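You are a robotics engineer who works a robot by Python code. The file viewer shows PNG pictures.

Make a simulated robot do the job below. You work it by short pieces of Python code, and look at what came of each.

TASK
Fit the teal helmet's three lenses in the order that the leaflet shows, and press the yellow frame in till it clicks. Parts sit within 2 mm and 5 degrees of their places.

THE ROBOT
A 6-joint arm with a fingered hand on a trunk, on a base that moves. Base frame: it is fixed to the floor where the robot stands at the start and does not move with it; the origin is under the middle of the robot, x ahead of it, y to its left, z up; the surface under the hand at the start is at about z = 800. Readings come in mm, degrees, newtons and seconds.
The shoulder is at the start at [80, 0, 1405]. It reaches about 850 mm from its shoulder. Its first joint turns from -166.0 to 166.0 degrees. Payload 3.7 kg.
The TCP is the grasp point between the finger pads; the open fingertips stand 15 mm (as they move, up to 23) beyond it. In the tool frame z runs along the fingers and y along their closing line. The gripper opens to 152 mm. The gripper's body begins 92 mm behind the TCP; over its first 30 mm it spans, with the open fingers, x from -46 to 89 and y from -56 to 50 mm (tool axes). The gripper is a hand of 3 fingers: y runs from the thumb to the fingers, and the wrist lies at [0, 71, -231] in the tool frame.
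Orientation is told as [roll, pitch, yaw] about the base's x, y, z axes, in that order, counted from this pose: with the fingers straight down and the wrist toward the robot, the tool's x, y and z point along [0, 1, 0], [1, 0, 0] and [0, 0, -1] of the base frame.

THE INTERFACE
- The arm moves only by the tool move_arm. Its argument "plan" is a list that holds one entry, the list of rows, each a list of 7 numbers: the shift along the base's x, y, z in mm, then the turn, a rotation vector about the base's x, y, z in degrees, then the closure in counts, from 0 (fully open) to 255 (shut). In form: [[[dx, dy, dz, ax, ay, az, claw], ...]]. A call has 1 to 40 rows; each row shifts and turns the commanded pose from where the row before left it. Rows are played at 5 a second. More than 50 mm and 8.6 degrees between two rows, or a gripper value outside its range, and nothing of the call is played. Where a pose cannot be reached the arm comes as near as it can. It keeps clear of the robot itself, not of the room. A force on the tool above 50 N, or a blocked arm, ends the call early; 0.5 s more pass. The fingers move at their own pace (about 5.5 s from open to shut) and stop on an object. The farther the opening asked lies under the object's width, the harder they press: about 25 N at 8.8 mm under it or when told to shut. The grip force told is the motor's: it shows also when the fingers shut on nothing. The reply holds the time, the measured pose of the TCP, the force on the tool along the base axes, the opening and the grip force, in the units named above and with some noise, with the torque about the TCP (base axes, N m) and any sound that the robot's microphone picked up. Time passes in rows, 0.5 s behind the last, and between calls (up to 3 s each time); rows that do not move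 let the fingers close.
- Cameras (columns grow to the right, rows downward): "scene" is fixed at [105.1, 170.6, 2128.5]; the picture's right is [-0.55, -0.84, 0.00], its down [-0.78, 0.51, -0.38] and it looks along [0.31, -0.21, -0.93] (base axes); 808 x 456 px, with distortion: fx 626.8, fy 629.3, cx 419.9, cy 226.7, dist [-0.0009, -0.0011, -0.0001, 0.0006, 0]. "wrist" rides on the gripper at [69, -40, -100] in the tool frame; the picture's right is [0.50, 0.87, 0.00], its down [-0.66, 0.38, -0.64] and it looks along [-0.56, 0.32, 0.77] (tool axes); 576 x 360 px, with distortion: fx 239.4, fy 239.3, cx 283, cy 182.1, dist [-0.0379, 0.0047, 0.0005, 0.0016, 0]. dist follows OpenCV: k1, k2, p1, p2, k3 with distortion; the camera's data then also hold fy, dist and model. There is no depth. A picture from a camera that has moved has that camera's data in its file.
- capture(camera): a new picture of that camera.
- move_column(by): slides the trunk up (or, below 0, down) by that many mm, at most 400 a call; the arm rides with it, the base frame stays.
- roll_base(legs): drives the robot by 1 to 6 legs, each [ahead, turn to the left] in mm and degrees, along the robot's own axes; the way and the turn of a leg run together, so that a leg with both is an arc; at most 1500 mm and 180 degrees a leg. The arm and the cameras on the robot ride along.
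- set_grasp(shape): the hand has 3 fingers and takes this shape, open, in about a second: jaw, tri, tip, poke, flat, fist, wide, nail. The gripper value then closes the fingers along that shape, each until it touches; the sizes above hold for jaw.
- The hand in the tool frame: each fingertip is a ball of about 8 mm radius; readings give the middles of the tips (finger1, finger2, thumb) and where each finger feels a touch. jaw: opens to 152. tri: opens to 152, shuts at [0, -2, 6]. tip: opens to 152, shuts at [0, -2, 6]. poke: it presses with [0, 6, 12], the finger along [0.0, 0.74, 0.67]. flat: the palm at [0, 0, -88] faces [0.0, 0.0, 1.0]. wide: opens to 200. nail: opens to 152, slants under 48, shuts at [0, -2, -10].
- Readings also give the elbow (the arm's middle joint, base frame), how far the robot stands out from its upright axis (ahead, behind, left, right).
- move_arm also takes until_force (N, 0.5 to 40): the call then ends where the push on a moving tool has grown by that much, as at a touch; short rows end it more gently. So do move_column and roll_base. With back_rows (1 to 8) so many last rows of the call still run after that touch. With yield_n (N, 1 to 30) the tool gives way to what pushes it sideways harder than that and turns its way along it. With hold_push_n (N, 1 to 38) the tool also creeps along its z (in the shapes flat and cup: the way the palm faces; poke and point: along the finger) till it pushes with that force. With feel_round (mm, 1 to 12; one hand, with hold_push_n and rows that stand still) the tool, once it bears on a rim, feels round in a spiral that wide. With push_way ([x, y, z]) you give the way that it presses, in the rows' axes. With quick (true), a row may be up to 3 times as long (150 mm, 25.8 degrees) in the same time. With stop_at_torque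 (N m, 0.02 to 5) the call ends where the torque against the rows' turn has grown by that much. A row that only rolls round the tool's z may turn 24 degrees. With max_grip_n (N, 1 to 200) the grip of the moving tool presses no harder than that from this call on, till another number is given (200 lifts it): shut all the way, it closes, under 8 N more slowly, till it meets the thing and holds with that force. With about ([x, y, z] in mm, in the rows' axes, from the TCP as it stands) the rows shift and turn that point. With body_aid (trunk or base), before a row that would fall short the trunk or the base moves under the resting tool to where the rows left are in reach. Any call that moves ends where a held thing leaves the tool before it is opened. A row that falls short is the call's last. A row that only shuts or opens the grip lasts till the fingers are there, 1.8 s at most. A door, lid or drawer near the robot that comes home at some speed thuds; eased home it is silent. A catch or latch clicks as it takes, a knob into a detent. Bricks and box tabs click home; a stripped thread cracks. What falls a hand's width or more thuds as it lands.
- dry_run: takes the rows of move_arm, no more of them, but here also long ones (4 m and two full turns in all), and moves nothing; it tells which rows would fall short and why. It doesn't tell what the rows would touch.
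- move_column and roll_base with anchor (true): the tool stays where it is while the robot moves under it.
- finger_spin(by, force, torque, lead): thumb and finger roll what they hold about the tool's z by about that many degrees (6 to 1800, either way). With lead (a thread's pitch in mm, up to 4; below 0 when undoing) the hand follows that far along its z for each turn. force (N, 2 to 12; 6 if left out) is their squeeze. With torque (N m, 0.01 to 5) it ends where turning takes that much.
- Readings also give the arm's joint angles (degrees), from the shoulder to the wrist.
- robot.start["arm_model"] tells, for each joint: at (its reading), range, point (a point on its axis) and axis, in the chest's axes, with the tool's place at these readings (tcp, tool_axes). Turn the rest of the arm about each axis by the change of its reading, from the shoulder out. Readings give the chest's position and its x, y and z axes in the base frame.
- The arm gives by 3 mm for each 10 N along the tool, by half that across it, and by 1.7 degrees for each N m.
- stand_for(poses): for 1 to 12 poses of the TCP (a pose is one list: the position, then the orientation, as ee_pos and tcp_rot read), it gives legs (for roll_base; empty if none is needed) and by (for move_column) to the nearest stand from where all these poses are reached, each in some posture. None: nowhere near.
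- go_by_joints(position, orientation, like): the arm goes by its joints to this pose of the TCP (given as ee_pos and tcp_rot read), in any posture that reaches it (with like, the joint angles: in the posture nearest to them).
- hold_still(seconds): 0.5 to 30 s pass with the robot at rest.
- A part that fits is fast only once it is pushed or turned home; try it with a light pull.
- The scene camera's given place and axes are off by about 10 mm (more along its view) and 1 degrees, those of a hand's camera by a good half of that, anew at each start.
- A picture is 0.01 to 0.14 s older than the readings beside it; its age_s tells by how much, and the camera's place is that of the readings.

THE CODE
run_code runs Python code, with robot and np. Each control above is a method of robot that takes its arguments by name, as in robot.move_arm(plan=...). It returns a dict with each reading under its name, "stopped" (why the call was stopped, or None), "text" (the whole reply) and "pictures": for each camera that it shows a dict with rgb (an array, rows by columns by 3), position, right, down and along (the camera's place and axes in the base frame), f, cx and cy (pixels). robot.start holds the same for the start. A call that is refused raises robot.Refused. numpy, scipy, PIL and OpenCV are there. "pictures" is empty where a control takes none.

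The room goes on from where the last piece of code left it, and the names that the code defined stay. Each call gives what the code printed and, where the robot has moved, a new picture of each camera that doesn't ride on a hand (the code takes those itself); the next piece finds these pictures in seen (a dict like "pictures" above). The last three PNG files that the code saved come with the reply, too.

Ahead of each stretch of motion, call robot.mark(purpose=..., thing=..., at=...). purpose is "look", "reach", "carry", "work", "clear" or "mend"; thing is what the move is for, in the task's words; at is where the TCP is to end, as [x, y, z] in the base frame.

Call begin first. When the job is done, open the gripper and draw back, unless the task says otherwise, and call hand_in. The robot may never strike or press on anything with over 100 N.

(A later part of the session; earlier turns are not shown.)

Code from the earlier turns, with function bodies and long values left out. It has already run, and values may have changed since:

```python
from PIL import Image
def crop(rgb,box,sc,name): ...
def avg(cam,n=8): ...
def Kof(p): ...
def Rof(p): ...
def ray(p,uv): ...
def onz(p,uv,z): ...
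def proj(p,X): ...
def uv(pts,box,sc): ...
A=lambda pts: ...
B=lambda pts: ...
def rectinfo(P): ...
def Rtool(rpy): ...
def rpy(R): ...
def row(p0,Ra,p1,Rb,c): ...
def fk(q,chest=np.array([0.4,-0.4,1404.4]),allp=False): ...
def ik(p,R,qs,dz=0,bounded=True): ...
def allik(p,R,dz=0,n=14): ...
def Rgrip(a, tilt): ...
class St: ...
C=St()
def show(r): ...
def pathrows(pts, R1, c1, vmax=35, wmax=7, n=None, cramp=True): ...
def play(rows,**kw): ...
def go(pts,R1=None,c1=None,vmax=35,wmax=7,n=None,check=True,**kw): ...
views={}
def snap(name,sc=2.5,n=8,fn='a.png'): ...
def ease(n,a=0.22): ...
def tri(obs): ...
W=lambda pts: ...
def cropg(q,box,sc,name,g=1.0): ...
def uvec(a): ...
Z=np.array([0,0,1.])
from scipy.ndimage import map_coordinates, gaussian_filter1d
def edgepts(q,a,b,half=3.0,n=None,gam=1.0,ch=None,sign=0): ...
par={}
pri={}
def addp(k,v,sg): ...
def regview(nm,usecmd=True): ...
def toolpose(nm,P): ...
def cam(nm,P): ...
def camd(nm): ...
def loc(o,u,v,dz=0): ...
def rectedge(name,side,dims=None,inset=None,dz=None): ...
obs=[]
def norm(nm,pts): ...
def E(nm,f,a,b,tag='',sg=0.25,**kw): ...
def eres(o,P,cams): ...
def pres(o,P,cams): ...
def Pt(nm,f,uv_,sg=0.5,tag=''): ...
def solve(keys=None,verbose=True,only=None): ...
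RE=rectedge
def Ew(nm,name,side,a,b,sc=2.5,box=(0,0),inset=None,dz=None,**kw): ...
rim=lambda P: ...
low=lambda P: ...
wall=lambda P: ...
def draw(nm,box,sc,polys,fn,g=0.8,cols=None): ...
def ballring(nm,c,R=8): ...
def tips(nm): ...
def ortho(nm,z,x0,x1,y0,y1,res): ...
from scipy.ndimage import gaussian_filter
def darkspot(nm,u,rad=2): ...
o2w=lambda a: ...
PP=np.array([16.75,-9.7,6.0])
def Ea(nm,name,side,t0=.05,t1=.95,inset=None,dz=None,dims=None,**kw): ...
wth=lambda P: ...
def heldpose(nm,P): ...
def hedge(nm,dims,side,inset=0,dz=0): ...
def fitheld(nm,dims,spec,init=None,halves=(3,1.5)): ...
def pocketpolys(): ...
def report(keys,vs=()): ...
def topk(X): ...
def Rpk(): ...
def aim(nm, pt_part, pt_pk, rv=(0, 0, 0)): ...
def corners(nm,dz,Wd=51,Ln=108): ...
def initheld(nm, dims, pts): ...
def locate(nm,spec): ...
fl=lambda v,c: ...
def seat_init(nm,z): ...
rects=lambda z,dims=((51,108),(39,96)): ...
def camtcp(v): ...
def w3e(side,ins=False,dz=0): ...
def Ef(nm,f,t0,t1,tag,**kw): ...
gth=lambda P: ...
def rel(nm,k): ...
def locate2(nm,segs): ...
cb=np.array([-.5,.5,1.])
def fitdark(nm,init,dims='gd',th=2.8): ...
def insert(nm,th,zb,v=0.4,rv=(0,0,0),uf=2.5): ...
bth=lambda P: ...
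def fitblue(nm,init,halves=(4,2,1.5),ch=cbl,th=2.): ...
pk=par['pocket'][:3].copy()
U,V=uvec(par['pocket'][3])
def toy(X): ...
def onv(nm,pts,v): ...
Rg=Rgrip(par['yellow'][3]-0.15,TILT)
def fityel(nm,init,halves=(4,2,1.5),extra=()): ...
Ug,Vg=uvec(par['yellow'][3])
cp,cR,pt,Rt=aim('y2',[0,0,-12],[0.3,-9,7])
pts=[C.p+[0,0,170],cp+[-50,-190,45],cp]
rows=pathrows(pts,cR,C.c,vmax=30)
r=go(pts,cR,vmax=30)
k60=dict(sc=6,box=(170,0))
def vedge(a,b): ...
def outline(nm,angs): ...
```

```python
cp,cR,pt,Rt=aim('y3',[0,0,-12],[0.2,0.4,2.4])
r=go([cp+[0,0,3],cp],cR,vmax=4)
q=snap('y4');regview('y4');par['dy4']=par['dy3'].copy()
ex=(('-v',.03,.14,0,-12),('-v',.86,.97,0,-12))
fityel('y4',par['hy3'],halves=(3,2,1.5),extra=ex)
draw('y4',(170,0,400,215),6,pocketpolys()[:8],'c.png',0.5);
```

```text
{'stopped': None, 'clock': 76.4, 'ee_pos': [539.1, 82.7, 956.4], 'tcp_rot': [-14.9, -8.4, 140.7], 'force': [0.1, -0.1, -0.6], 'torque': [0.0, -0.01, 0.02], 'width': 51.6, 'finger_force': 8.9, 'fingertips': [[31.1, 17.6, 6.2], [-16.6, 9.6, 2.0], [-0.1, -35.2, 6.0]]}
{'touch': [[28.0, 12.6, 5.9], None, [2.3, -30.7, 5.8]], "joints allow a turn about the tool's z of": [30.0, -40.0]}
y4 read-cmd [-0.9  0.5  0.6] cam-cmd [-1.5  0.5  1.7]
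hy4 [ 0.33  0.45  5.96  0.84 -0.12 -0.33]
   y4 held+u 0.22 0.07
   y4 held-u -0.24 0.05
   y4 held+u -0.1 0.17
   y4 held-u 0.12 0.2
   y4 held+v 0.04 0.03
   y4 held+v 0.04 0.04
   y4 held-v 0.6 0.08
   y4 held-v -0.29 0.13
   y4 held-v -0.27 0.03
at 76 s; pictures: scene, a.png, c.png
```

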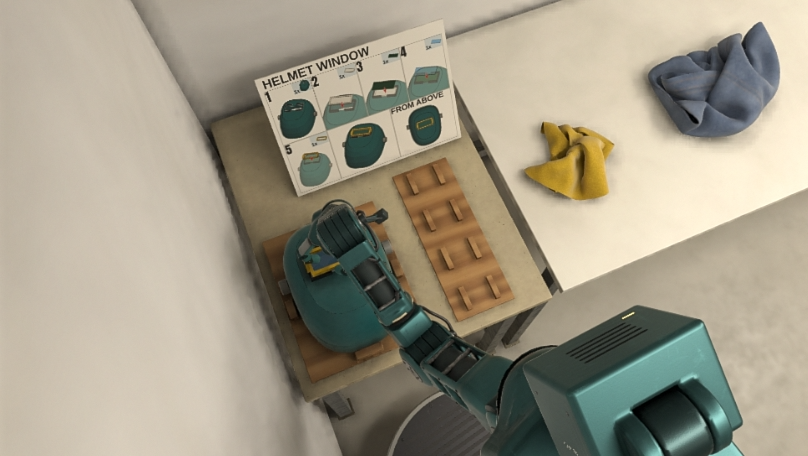

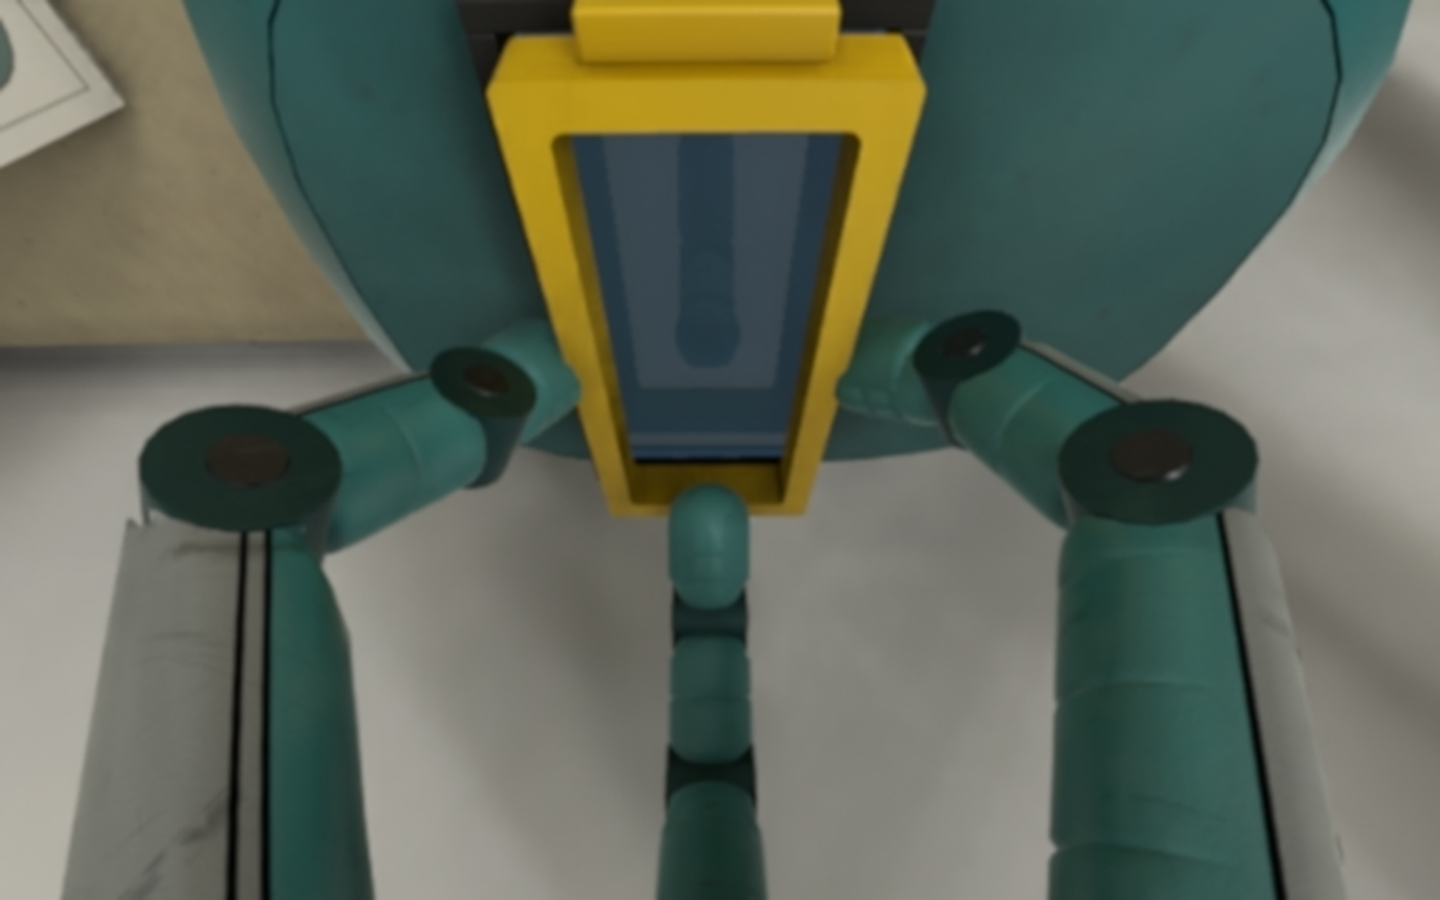

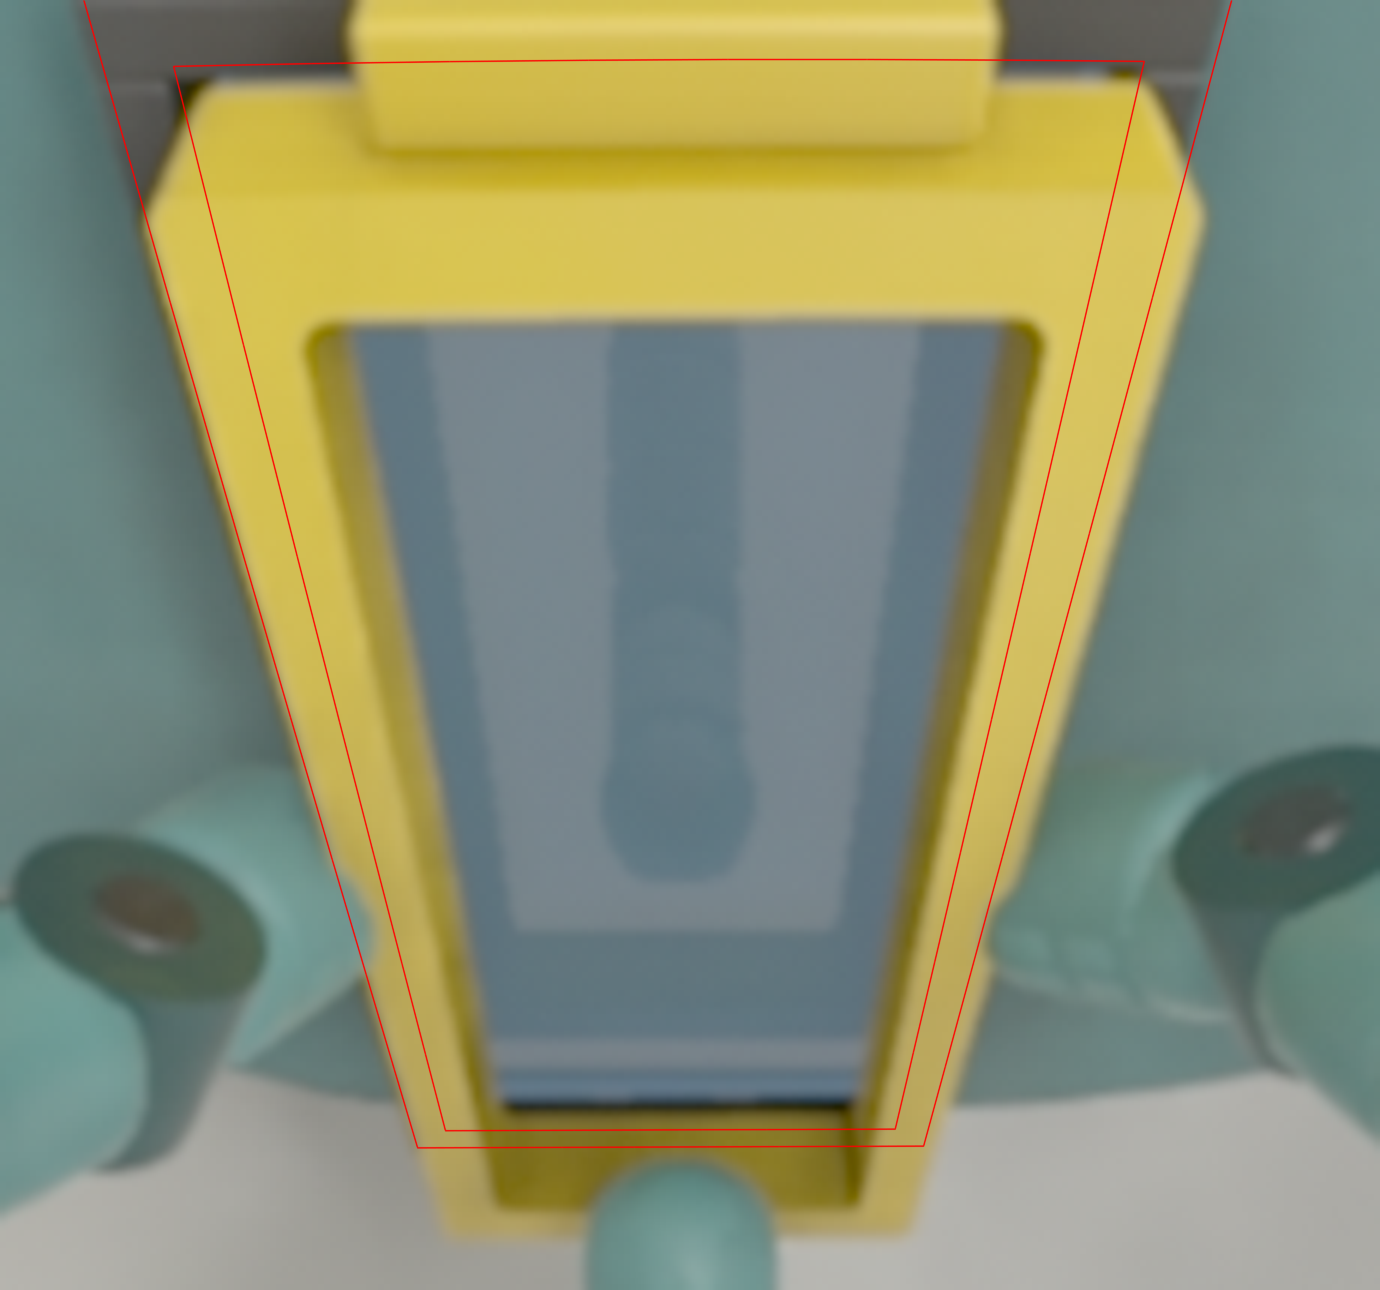

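```python
angs=[-15,-12,-9,-6,-3,0,3,6,205,202,199,196,193,190,187,184,180,175,170]
ref=np.median([outline(nm,angs) for nm in('g5','g7','b5','b7','v14')],0)
refa=np.median([outline(nm,np.array(angs)+1.) for nm in('g5','g7','b5','b7','v14')],0)
op=lambda a,r_:pk-13.4*Z+r_*(np.cos(np.radians(a))*U+np.sin(np.radians(a))*V)
def addoutline(nm):
    obs[:]=[o for o in obs if not(o['v']==nm and o['tag'].startswith('outl'))]
    for a,r0,r1,m in zip(angs,ref,refa,outline(nm,angs)):
        if abs(m-r0)<2 and abs(r1-r0)<2:
            pts=proj(camd(nm),op(a,m));obs.append(dict(v=nm,f=lambda P,a=a,r0=r0,r1=r1:(op(a,r0),op(a+1,r1)),pts=pts,n=norm(nm,pts),tag='outl%d'%a,sg=.7))
locate2('y4',[('-v',[228,76],[340,74],dict(half=1.2,inset=wall,ch=np.array([-.5,0,1.]),sign=1,**k60)),('-v',[1010,72],[1100,72],dict(half=1.2,inset=wall,ch=np.array([-.5,0,1.]),sign=1,**k60)),('-u',[1222,15],[1192,130],dict(half=2.5,ch=cb,sign=-1,**k60)),('+u',[82,15],[132,185],dict(half=2.5,ch=cb,sign=1,**k60))])
corners('y4',-12)
addoutline('y4');solve(['dy4'],only=['y4'],verbose=False);report(['dy4'],['y4']);corners('y4',-12)
print(ref)
```

```text
centre [-1.33 -0.1  13.97] rot [-0.14 -0.24  0.03]
[[ 24.19  53.89   1.94]
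 [-26.81  53.86   1.73]
 [ 24.25 -54.11   2.21]
 [-26.75 -54.14   2.  ]]
tips [[-32.46   0.38   8.12]
 [ -1.93  35.02  23.12]
 [ 28.86   1.3    8.62]]
dy4 [-0.2   0.51 -0.41  0.04  0.    0.16]
   y4 held+u 0.22 0.07
   y4 held-u -0.24 0.05
   y4 held+u -0.1 0.17
   y4 held-u 0.12 0.2
   y4 held+v 0.04 0.03
   y4 held+v 0.04 0.04
   y4 held-v 0.6 0.08
   y4 held-v -0.29 0.13
   y4 held-v -0.27 0.03
   y4 pocket-v 0.1 0.12
   y4 pocket-v -0.1 0.03
   y4 pocket-u -0.0 0.01
   y4 pocket+u -0.01 0.05
   y4 outl-12 0.05 0.0
   y4 outl-9 0.23 0.0
   y4 outl-6 0.23 0.0
   y4 outl-3 -0.12 0.0
   y4 outl0 0.04 0.0
   y4 outl3 0.18 0.0
   y4 outl6 0.03 0.0
   y4 outl205 0.16 0.0
   y4 outl202 -0.12 0.0
   y4 outl199 0.44 0.0
   y4 outl196 0.17 0.0
   y4 outl193 -0.02 0.0
   y4 outl190 -0.17 0.0
   y4 outl187 -0.14 0.0
   y4 outl184 -0.14 0.0
   y4 outl180 0.02 0.0
   y4 outl175 -0.47 0.0
centre [-1.32 -0.09 13.96] rot [-0.13 -0.19  0.05]
[[ 24.17  53.9    1.93]
 [-26.83  53.86   1.76]
 [ 24.26 -54.1    2.17]
 [-26.74 -54.14   2.  ]]
tips [[-32.47   0.38   8.14]
 [ -1.93  35.03  23.12]
 [ 28.86   1.32   8.58]]
[ 76.4  75.6  75.   74.6  74.6  74.5  74.4  74.5 110.6 112.4 113.4 114.3
 114.5 114.8 114.2 114.  114.  113.8  90.9]
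at 76 s; pictures: none, as the robot has not moved
```

```python
def locy(nm,prev):
    regview(nm);pri['d'+nm]=(np.zeros(6),np.array([.8,.8,.6,.12,.12,.12]));par['d'+nm]=par['d'+prev].copy()
    for half in(4,2):
        obs[:]=[o for o in obs if not(o['v']==nm and o['tag'].startswith('pocket'))]
        qq=camd(nm)
        for sd,sg_ in(('+u',1),('-u',-1)):
            a,b=RE('pocket',sd)(par);x=proj(qq,np.linspace(a,b,400));m=x[(x[:,1]>max(2,x[0,1]+3))&(x[:,1]<max(22,x[0,1]+16))];E(nm,RE('pocket',sd),m[0],m[-1],'pocket'+sd,half=half,ch=cb,sign=sg_)
        addoutline(nm);solve(['d'+nm],only=[nm],verbose=False)
r=play([fl(0.7*U+0.25*V-0.2*Z,174),fl(0.55*U+0.25*V-0.3*Z,174)])
q=snap('y5',fn=None);locy('y5','y4');fityel('y5',par['hy4'],halves=(2,1.5),extra=ex);corners('y5',-12)
a=draw('y5',(175,0,385,50),7,pocketpolys()[:8],None,0.5);b=draw('y5',(175,0,385,50),7,[],None,0.5);Image.fromarray(np.vstack([a,b])).save('c.png')
```

```text
{'stopped': None, 'clock': 77.3, 'ee_pos': [540.1, 82.1, 955.1], 'tcp_rot': [-14.9, -8.5, 140.8], 'force': [-0.3, 1.0, -0.4], 'torque': [0.01, -0.03, 0.02], 'width': 52.0, 'finger_force': 10.1, 'fingertips': [[31.1, 17.6, 6.2], [-15.6, 9.6, 1.3], [-0.1, -35.2, 6.0]]}
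{'touch': [[28.7, 12.8, 6.7], None, [3.2, -31.0, 6.3]], "joints allow a turn about the tool's z of": [30.0, -40.0]}
y5 read-cmd [-1.2 -0.3 -0.2] cam-cmd [-0.8  2.3  1.3]
hy5 [ 0.17  0.46  5.95  0.88 -0.13 -0.23]
   y5 pocket+u -0.02 0.05
   y5 pocket-u -0.0 0.06
   y5 outl-15 0.0 0.0
   y5 outl-12 0.18 0.0
   y5 outl-9 0.18 0.0
   y5 outl-6 0.18 0.0
   y5 outl-3 -0.0 0.0
   y5 outl0 -0.0 0.0
   y5 outl3 -0.0 0.0
   y5 outl6 -0.01 0.0
   y5 outl205 -0.02 0.0
   y5 outl202 -0.04 0.0
   y5 outl199 0.23 0.0
   y5 outl196 0.15 0.0
   y5 outl193 0.15 0.0
   y5 outl190 -0.06 0.0
   y5 outl187 -0.21 0.0
   y5 outl184 -0.21 0.0
   y5 outl180 0.08 0.0
   y5 outl175 -0.31 0.0
   y5 held+u 0.19 0.03
   y5 held-u -0.2 0.04
   y5 held+u -0.08 0.09
   y5 held-u 0.11 0.19
   y5 held+v 0.01 0.06
   y5 held+v 0.07 0.09
   y5 held-v 0.5 0.07
   y5 held-v -0.19 0.01
   y5 held-v -0.27 0.08
centre [ 0.07  0.6  13.49] rot [-0.09 -0.14  0.04]
[[ 25.56  54.6    1.47]
 [-25.44  54.56   1.35]
 [ 25.63 -53.4    1.64]
 [-25.36 -53.44   1.51]]
tips [[-30.92   1.12   7.71]
 [ -0.8   34.67  23.08]
 [ 30.4    1.94   8.09]]
at 77 s; pictures: scene, c.png
```

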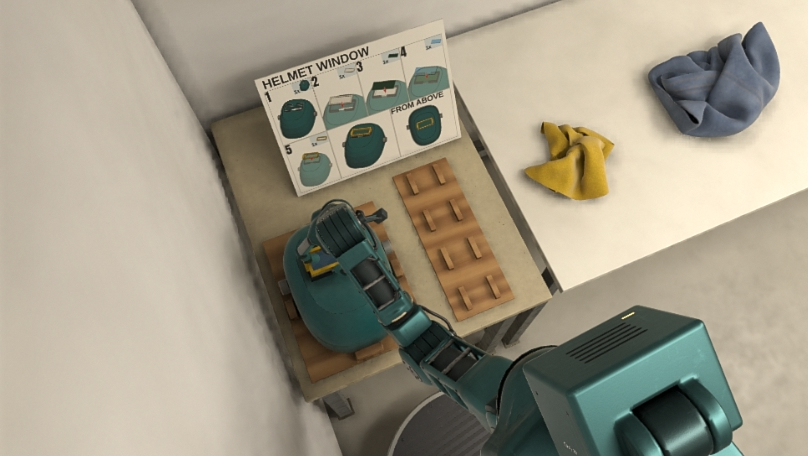

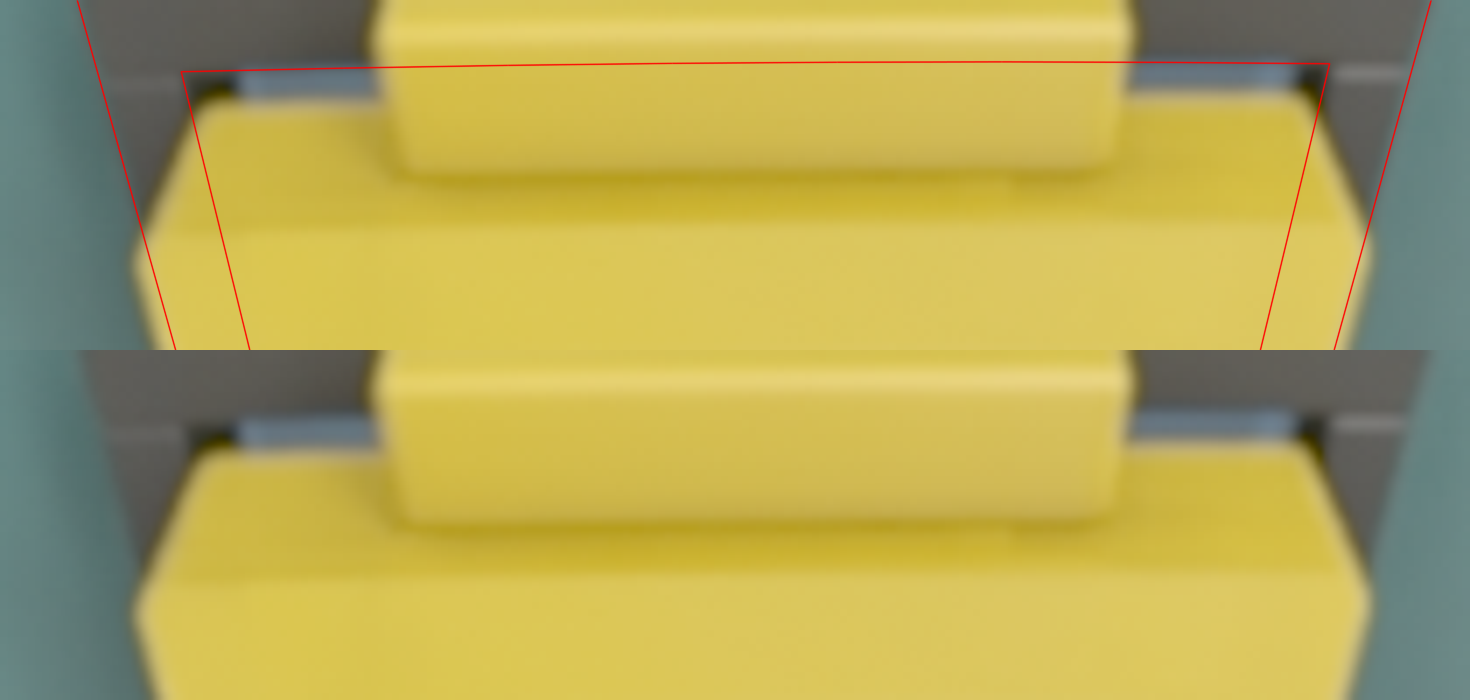

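```python
robot.mark(purpose='work',thing='yellow frame',at=[float(x) for x in C.p-7.5*Z])
pc0=C.p.copy()
r=play([fl(-0.15*V-0.8*Z,174)]+[fl(-1.0*Z,174)]*8,until_force=7)
print(r['text'])
q=snap('y6');locy('y6','y5');fityel('y6',par['hy5']+[0,0,1,0,0,0],halves=(6,4,2,1.5));corners('y6',-12)
```

```text
{'stopped': None, 'clock': 79.6, 'ee_pos': [541.1, 82.4, 950.1], 'tcp_rot': [-14.9, -8.4, 140.8], 'force': [-1.0, 1.1, 4.3], 'torque': [-0.02, 0.02, -0.03], 'width': 52.0, 'finger_force': 9.9, 'fingertips': [[31.1, 17.6, 6.2], [-16.5, 10.5, 0.6], [-0.1, -35.2, 6.0]]}
{'touch': [[28.0, 12.9, 6.3], None, [2.9, -31.0, 6.2]], "joints allow a turn about the tool's z of": [30.0, -40.0], 'heard': 'snap'}
clock: 79.6
ee_pos: [541.1, 82.4, 950.1]
tcp_rot: [-14.9, -8.4, 140.8]
force: [-1.0, 1.1, 4.3]
torque: [-0.02, 0.02, -0.03]
width: 52.0
finger_force: 9.9
shape: jaw
fingertips: [[31.1, 17.6, 6.2], [-16.5, 10.5, 0.6], [-0.1, -35.2, 6.0]]
touch: [[28.0, 12.9, 6.3], -, [2.9, -31.0, 6.2]]
joint angles: [-8.7, 24.8, 0.0, 104.5, -15.2, -97.9, -132.1]
elbow: [250.0, 26.1, 1042.6]
joints allow a turn about the tool's z of: [30.0, -40.0]
trunk travel left (down, up): [-695.0, 145.0]
robot x, y, heading: [1.6, 2.1, 0.1]
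stands out: [604.0, 268.0, 304.0, 304.0]
chest position: [-0.5, 0.1, 1335.0]
chest axes: [[1.0, 0.0001, 0.0006], [-0.0001, 1.0, -0.0001], [-0.0006, 0.0001, 1.0]]
heard: snap
y6 read-cmd [-0.2  0.1  3.6] cam-cmd [-0.7  0.9  2.1]
hy6 [ 0.14  0.16  6.85  0.79  0.07 -0.15]
   y6 pocket+u 0.01 0.02
   y6 pocket-u 0.01 0.01
   y6 outl-15 -0.13 0.0
   y6 outl-12 -0.13 0.0
   y6 outl-9 0.05 0.0
   y6 outl-6 0.06 0.0
   y6 outl-3 -0.28 0.0
   y6 outl0 0.05 0.0
   y6 outl3 -0.11 0.0
   y6 outl6 -0.1 0.0
   y6 outl205 0.03 0.0
   y6 outl202 -0.01 0.0
   y6 outl199 0.26 0.0
   y6 outl196 0.15 0.0
   y6 outl193 -0.05 0.0
   y6 outl190 -0.06 0.0
   y6 outl187 -0.06 0.0
   y6 outl184 -0.2 0.0
   y6 outl180 -0.19 0.0
   y6 outl175 0.07 0.0
   y6 held+u -0.02 0.12
   y6 held-u 0.03 0.15
   y6 held+u 0.14 0.21
   y6 held-u -0.16 0.27
   y6 held+v 0.07 0.03
   y6 held+v 0.03 0.04
   y6 held-v -0.02 0.1
centre [0.04 0.27 7.53] rot [-0.19 -0.05  0.06]
[[ 25.49  54.26  -4.63]
 [-25.51  54.2   -4.67]
 [ 25.61 -53.74  -4.27]
 [-25.39 -53.8   -4.31]]
tips [[-30.9    1.1    0.78]
 [ -1.11  35.6   17.22]
 [ 30.42   1.87   1.28]]
at 80 s; pictures: scene, a.png
```

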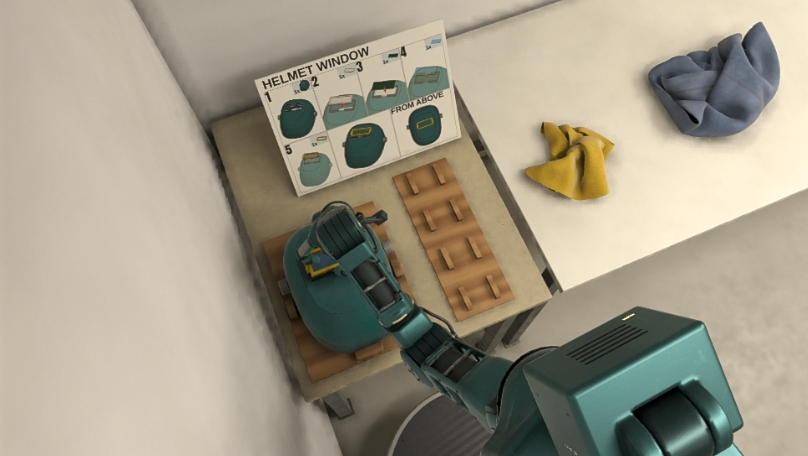

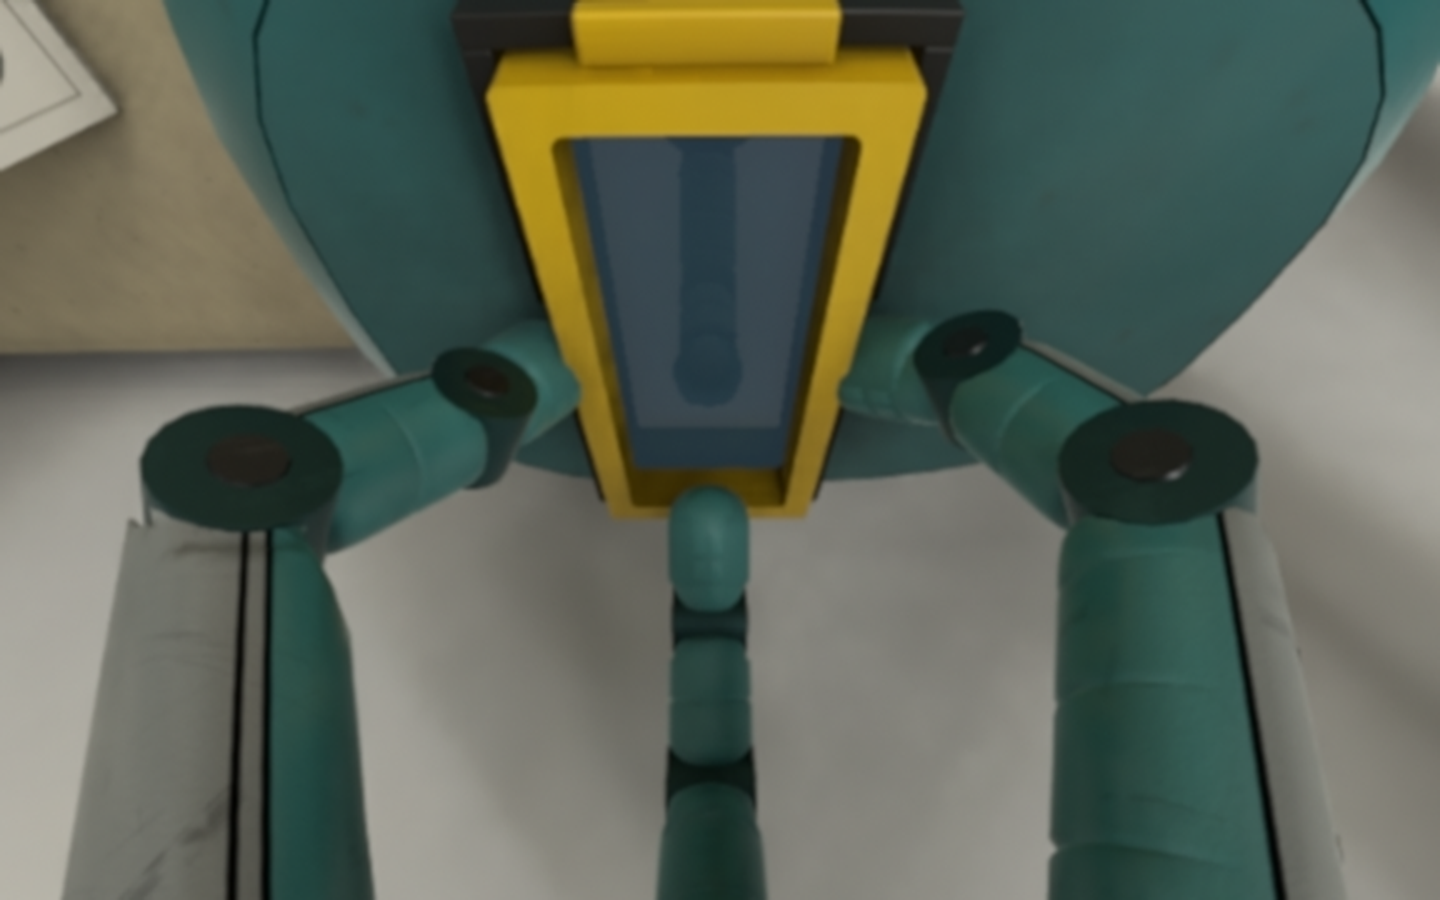

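```python
robot.mark(purpose='work',thing='yellow frame',at=[float(x) for x in C.p+4.5*Z])
r=play([fl(1.5*Z,174),fl(1.5*Z,174),fl(1.0*Z,174),fl(.5*Z,174),fl(0*Z,174),fl(0*Z,174)])
q=snap('y7');locy('y7','y5');fityel('y7',par['hy5'],halves=(6,4,2,1.5));corners('y7',-12)
```

```text
{'stopped': None, 'clock': 81.3, 'ee_pos': [540.6, 82.8, 951.1], 'tcp_rot': [-15.0, -8.6, 140.7], 'force': [-0.9, -0.5, -2.7], 'torque': [0.07, 0.03, -0.01], 'width': 50.8, 'finger_force': 6.9, 'fingertips': [[31.1, 17.6, 6.2], [-19.0, 11.4, 2.4], [-0.1, -35.2, 6.0]]}
{'mean force': [-0.76, -0.31, -2.94], 'touch': [[28.4, 13.2, 5.4], None, [2.7, -30.6, 6.3]], "joints allow a turn about the tool's z of": [30.0, -40.0]}
y7 read-cmd [-0.7  0.5  0.1] cam-cmd [-0.1  1.9  0. ]
hy7 [-0.1   0.06  5.54  0.69 -0.41 -0.11]
   y7 pocket+u 0.02 0.03
   y7 pocket-u -0.04 0.06
   y7 outl-15 -0.0 0.0
   y7 outl-12 -0.01 0.0
   y7 outl-9 -0.01 0.0
   y7 outl-6 0.17 0.0
   y7 outl-3 -0.15 0.0
   y7 outl0 0.17 0.0
   y7 outl3 0.01 0.0
   y7 outl6 0.16 0.0
   y7 outl205 -0.03 0.0
   y7 outl202 0.05 0.0
   y7 outl199 0.35 0.0
   y7 outl196 0.13 0.0
   y7 outl193 -0.08 0.0
   y7 outl190 -0.37 0.0
   y7 outl187 -0.16 0.0
   y7 outl184 -0.16 0.0
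   y7 outl180 -0.0 0.0
   y7 outl175 -0.23 0.0
   y7 held+u -0.03 0.11
   y7 held-u 0.03 0.14
   y7 held+u 0.16 0.21
   y7 held-u -0.18 0.25
   y7 held+v 0.09 0.01
   y7 held+v 0.02 0.05
   y7 held-v -0.02 0.12
centre [-0.08  0.33  7.58] rot [-0.18 -0.36  0.13]
[[ 25.38  54.34  -4.43]
 [-25.62  54.23  -4.75]
 [ 25.62 -53.65  -4.09]
 [-25.38 -53.77  -4.41]]
tips [[-30.81   1.28   2.24]
 [ -0.53  38.79  17.71]
 [ 30.52   2.06   2.56]]
at 81 s; pictures: scene, a.png
```

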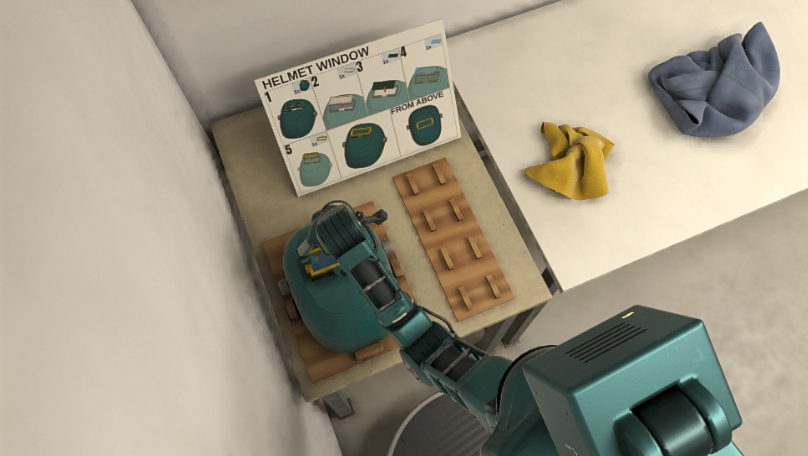

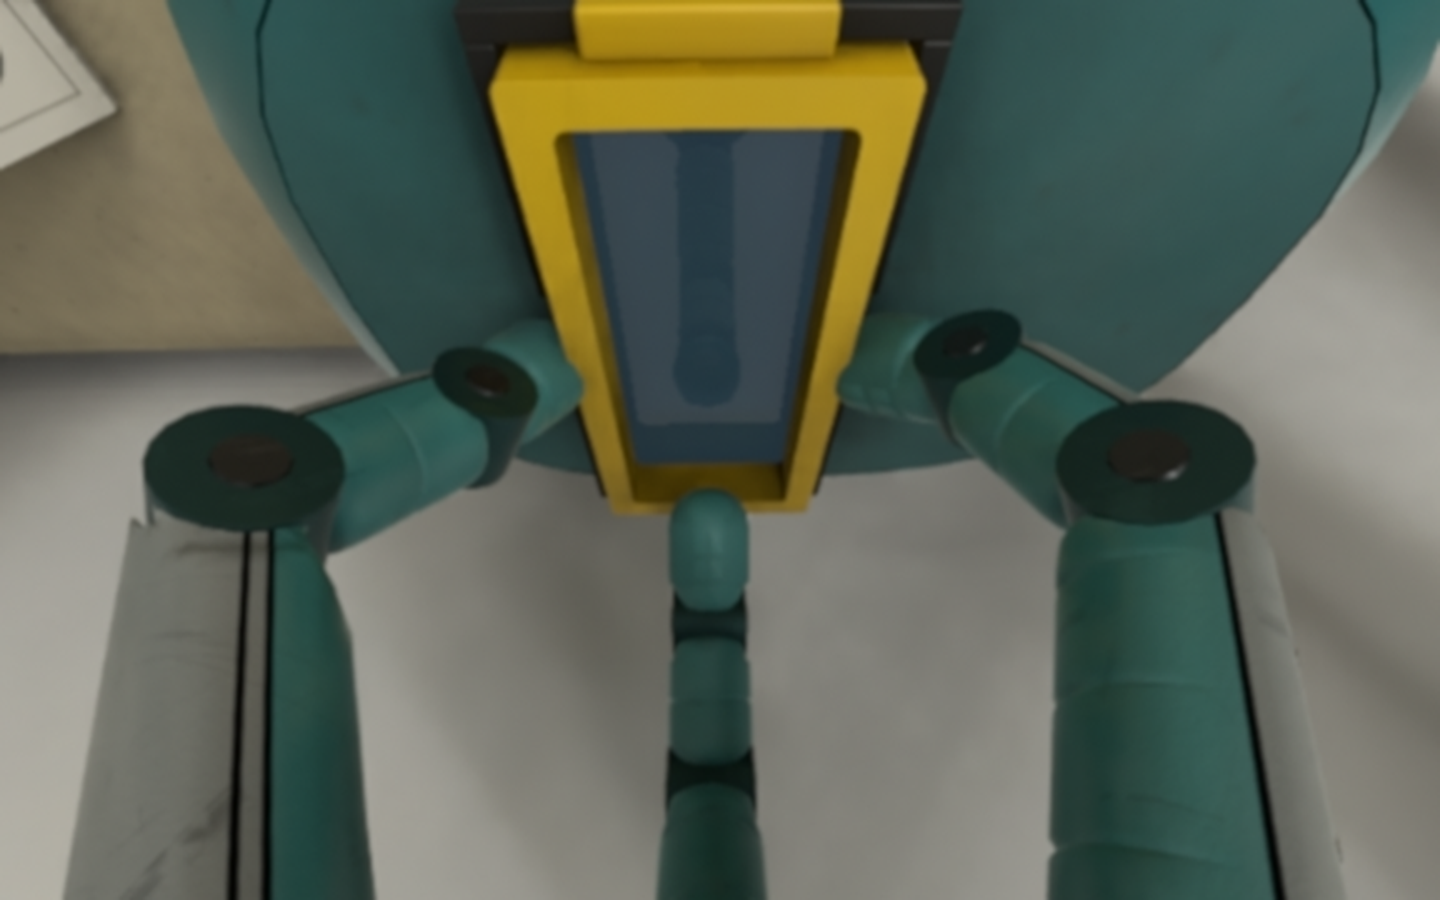

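```python
end=np.array([505,-130,1030.])
robot.mark(purpose='clear',thing='yellow frame',at=[float(x) for x in end])
r=play([fl(-1.2*Z,166),fl(0.6*V,150),fl(0.6*V+.3*Z,136),fl(0.5*V+.5*Z,134)])
q=snap('y8')
```

```text
{'stopped': None, 'clock': 83.1, 'ee_pos': [542.4, 84.5, 949.1], 'tcp_rot': [-14.8, -8.5, 140.8], 'force': [-0.7, -0.4, -0.6], 'torque': [0.02, -0.01, -0.02], 'width': 70.4, 'finger_force': 0.0, 'fingertips': [[38.0, 21.5, 7.6], [-37.9, 22.1, 6.8], [0.1, -44.0, 6.3]]}
{"joints allow a turn about the tool's z of": [30.0, -40.0]}
at 83 s; pictures: scene, a.png
```

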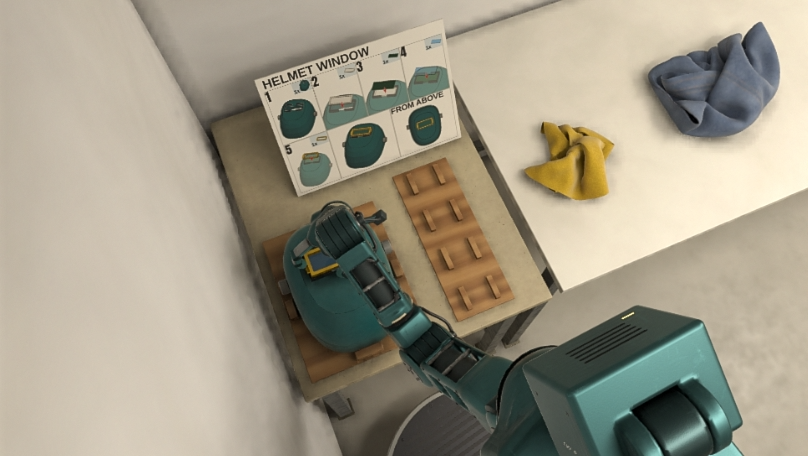

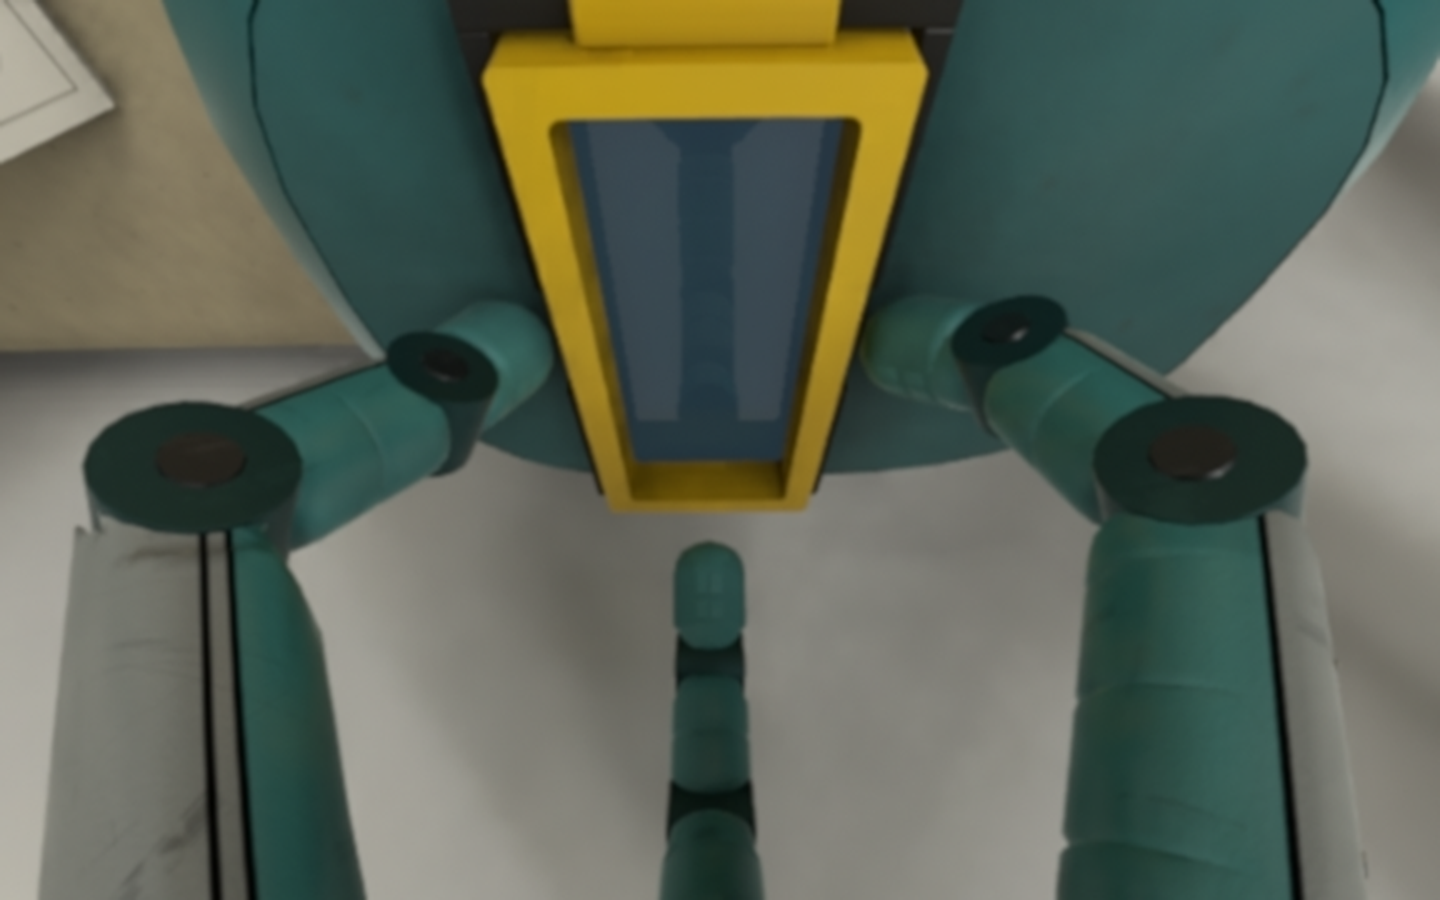

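```python
end=np.array([505,-120,1015.])
robot.mark(purpose='clear',thing='yellow frame',at=[float(x) for x in end])
up=[fl(3*Z,134),fl(7*Z,130),fl(11*Z,122)]
p_=C.p.copy();c_=C.c;C.p=p_+21*Z
rest=pathrows([C.p+[0,-10,45],end],Rgrip(-10.7,8),0,vmax=25);C.p=p_
for i,x in enumerate(rest): x[6]=float(max(0,122-11*(i+1)))
rest[-1][6]=0.
rows=up+rest;t=robot.dry_run(plan=[rows])['text'];print(len(rows),t[:200])
if t.startswith('every'):
    r=play(rows);print(r.get('heard'))
    q=snap('z1');regview('z1')
    draw('z1',(220,140,350,240),10,rects(7.3,((51,108),))+pocketpolys()[:4],'b.png',.7)
    views['S3']=avg('scene',10)
    a=draw('S3',(270,200,420,365),5,pocketpolys()[:4]+rects(7.3,((51,108),)),None,.8);b=draw('S0',(270,200,420,365),5,pocketpolys()[:4],None,.8);Image.fromarray(np.hstack([a,b])).save('c.png')
```

```text
15 every row is in reach
fingertips at the last pose, as now bent (base frame): [[464.0, -133.0, 1005.0], [513.0, -76.0, 1015.0], [539.0, -147.0, 1006.0]]
{'stopped': None, 'clock': 86.6, 'ee_pos': [505.2, -119.0, 1015.4], 'tcp_rot': [-7.0, -4.4, 139.8], 'force': [-0.8, 0.1, 0.4], 'torque': [-0.02, 0.04, 0.01], 'width': 151.0, 'finger_force': 0.1, 'fingertips': [[73.6, 42.4, 5.9], [-71.2, 42.2, 6.3], [-0.1, -83.9, 7.4]]}
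{"joints allow a turn about the tool's z of": [20.0, -20.0]}
None
z1 read-cmd [0.2 1.  0.4] cam-cmd [ 1.   0.6 -0.2]
at 87 s; pictures: scene, a.png, b.png, c.png
```

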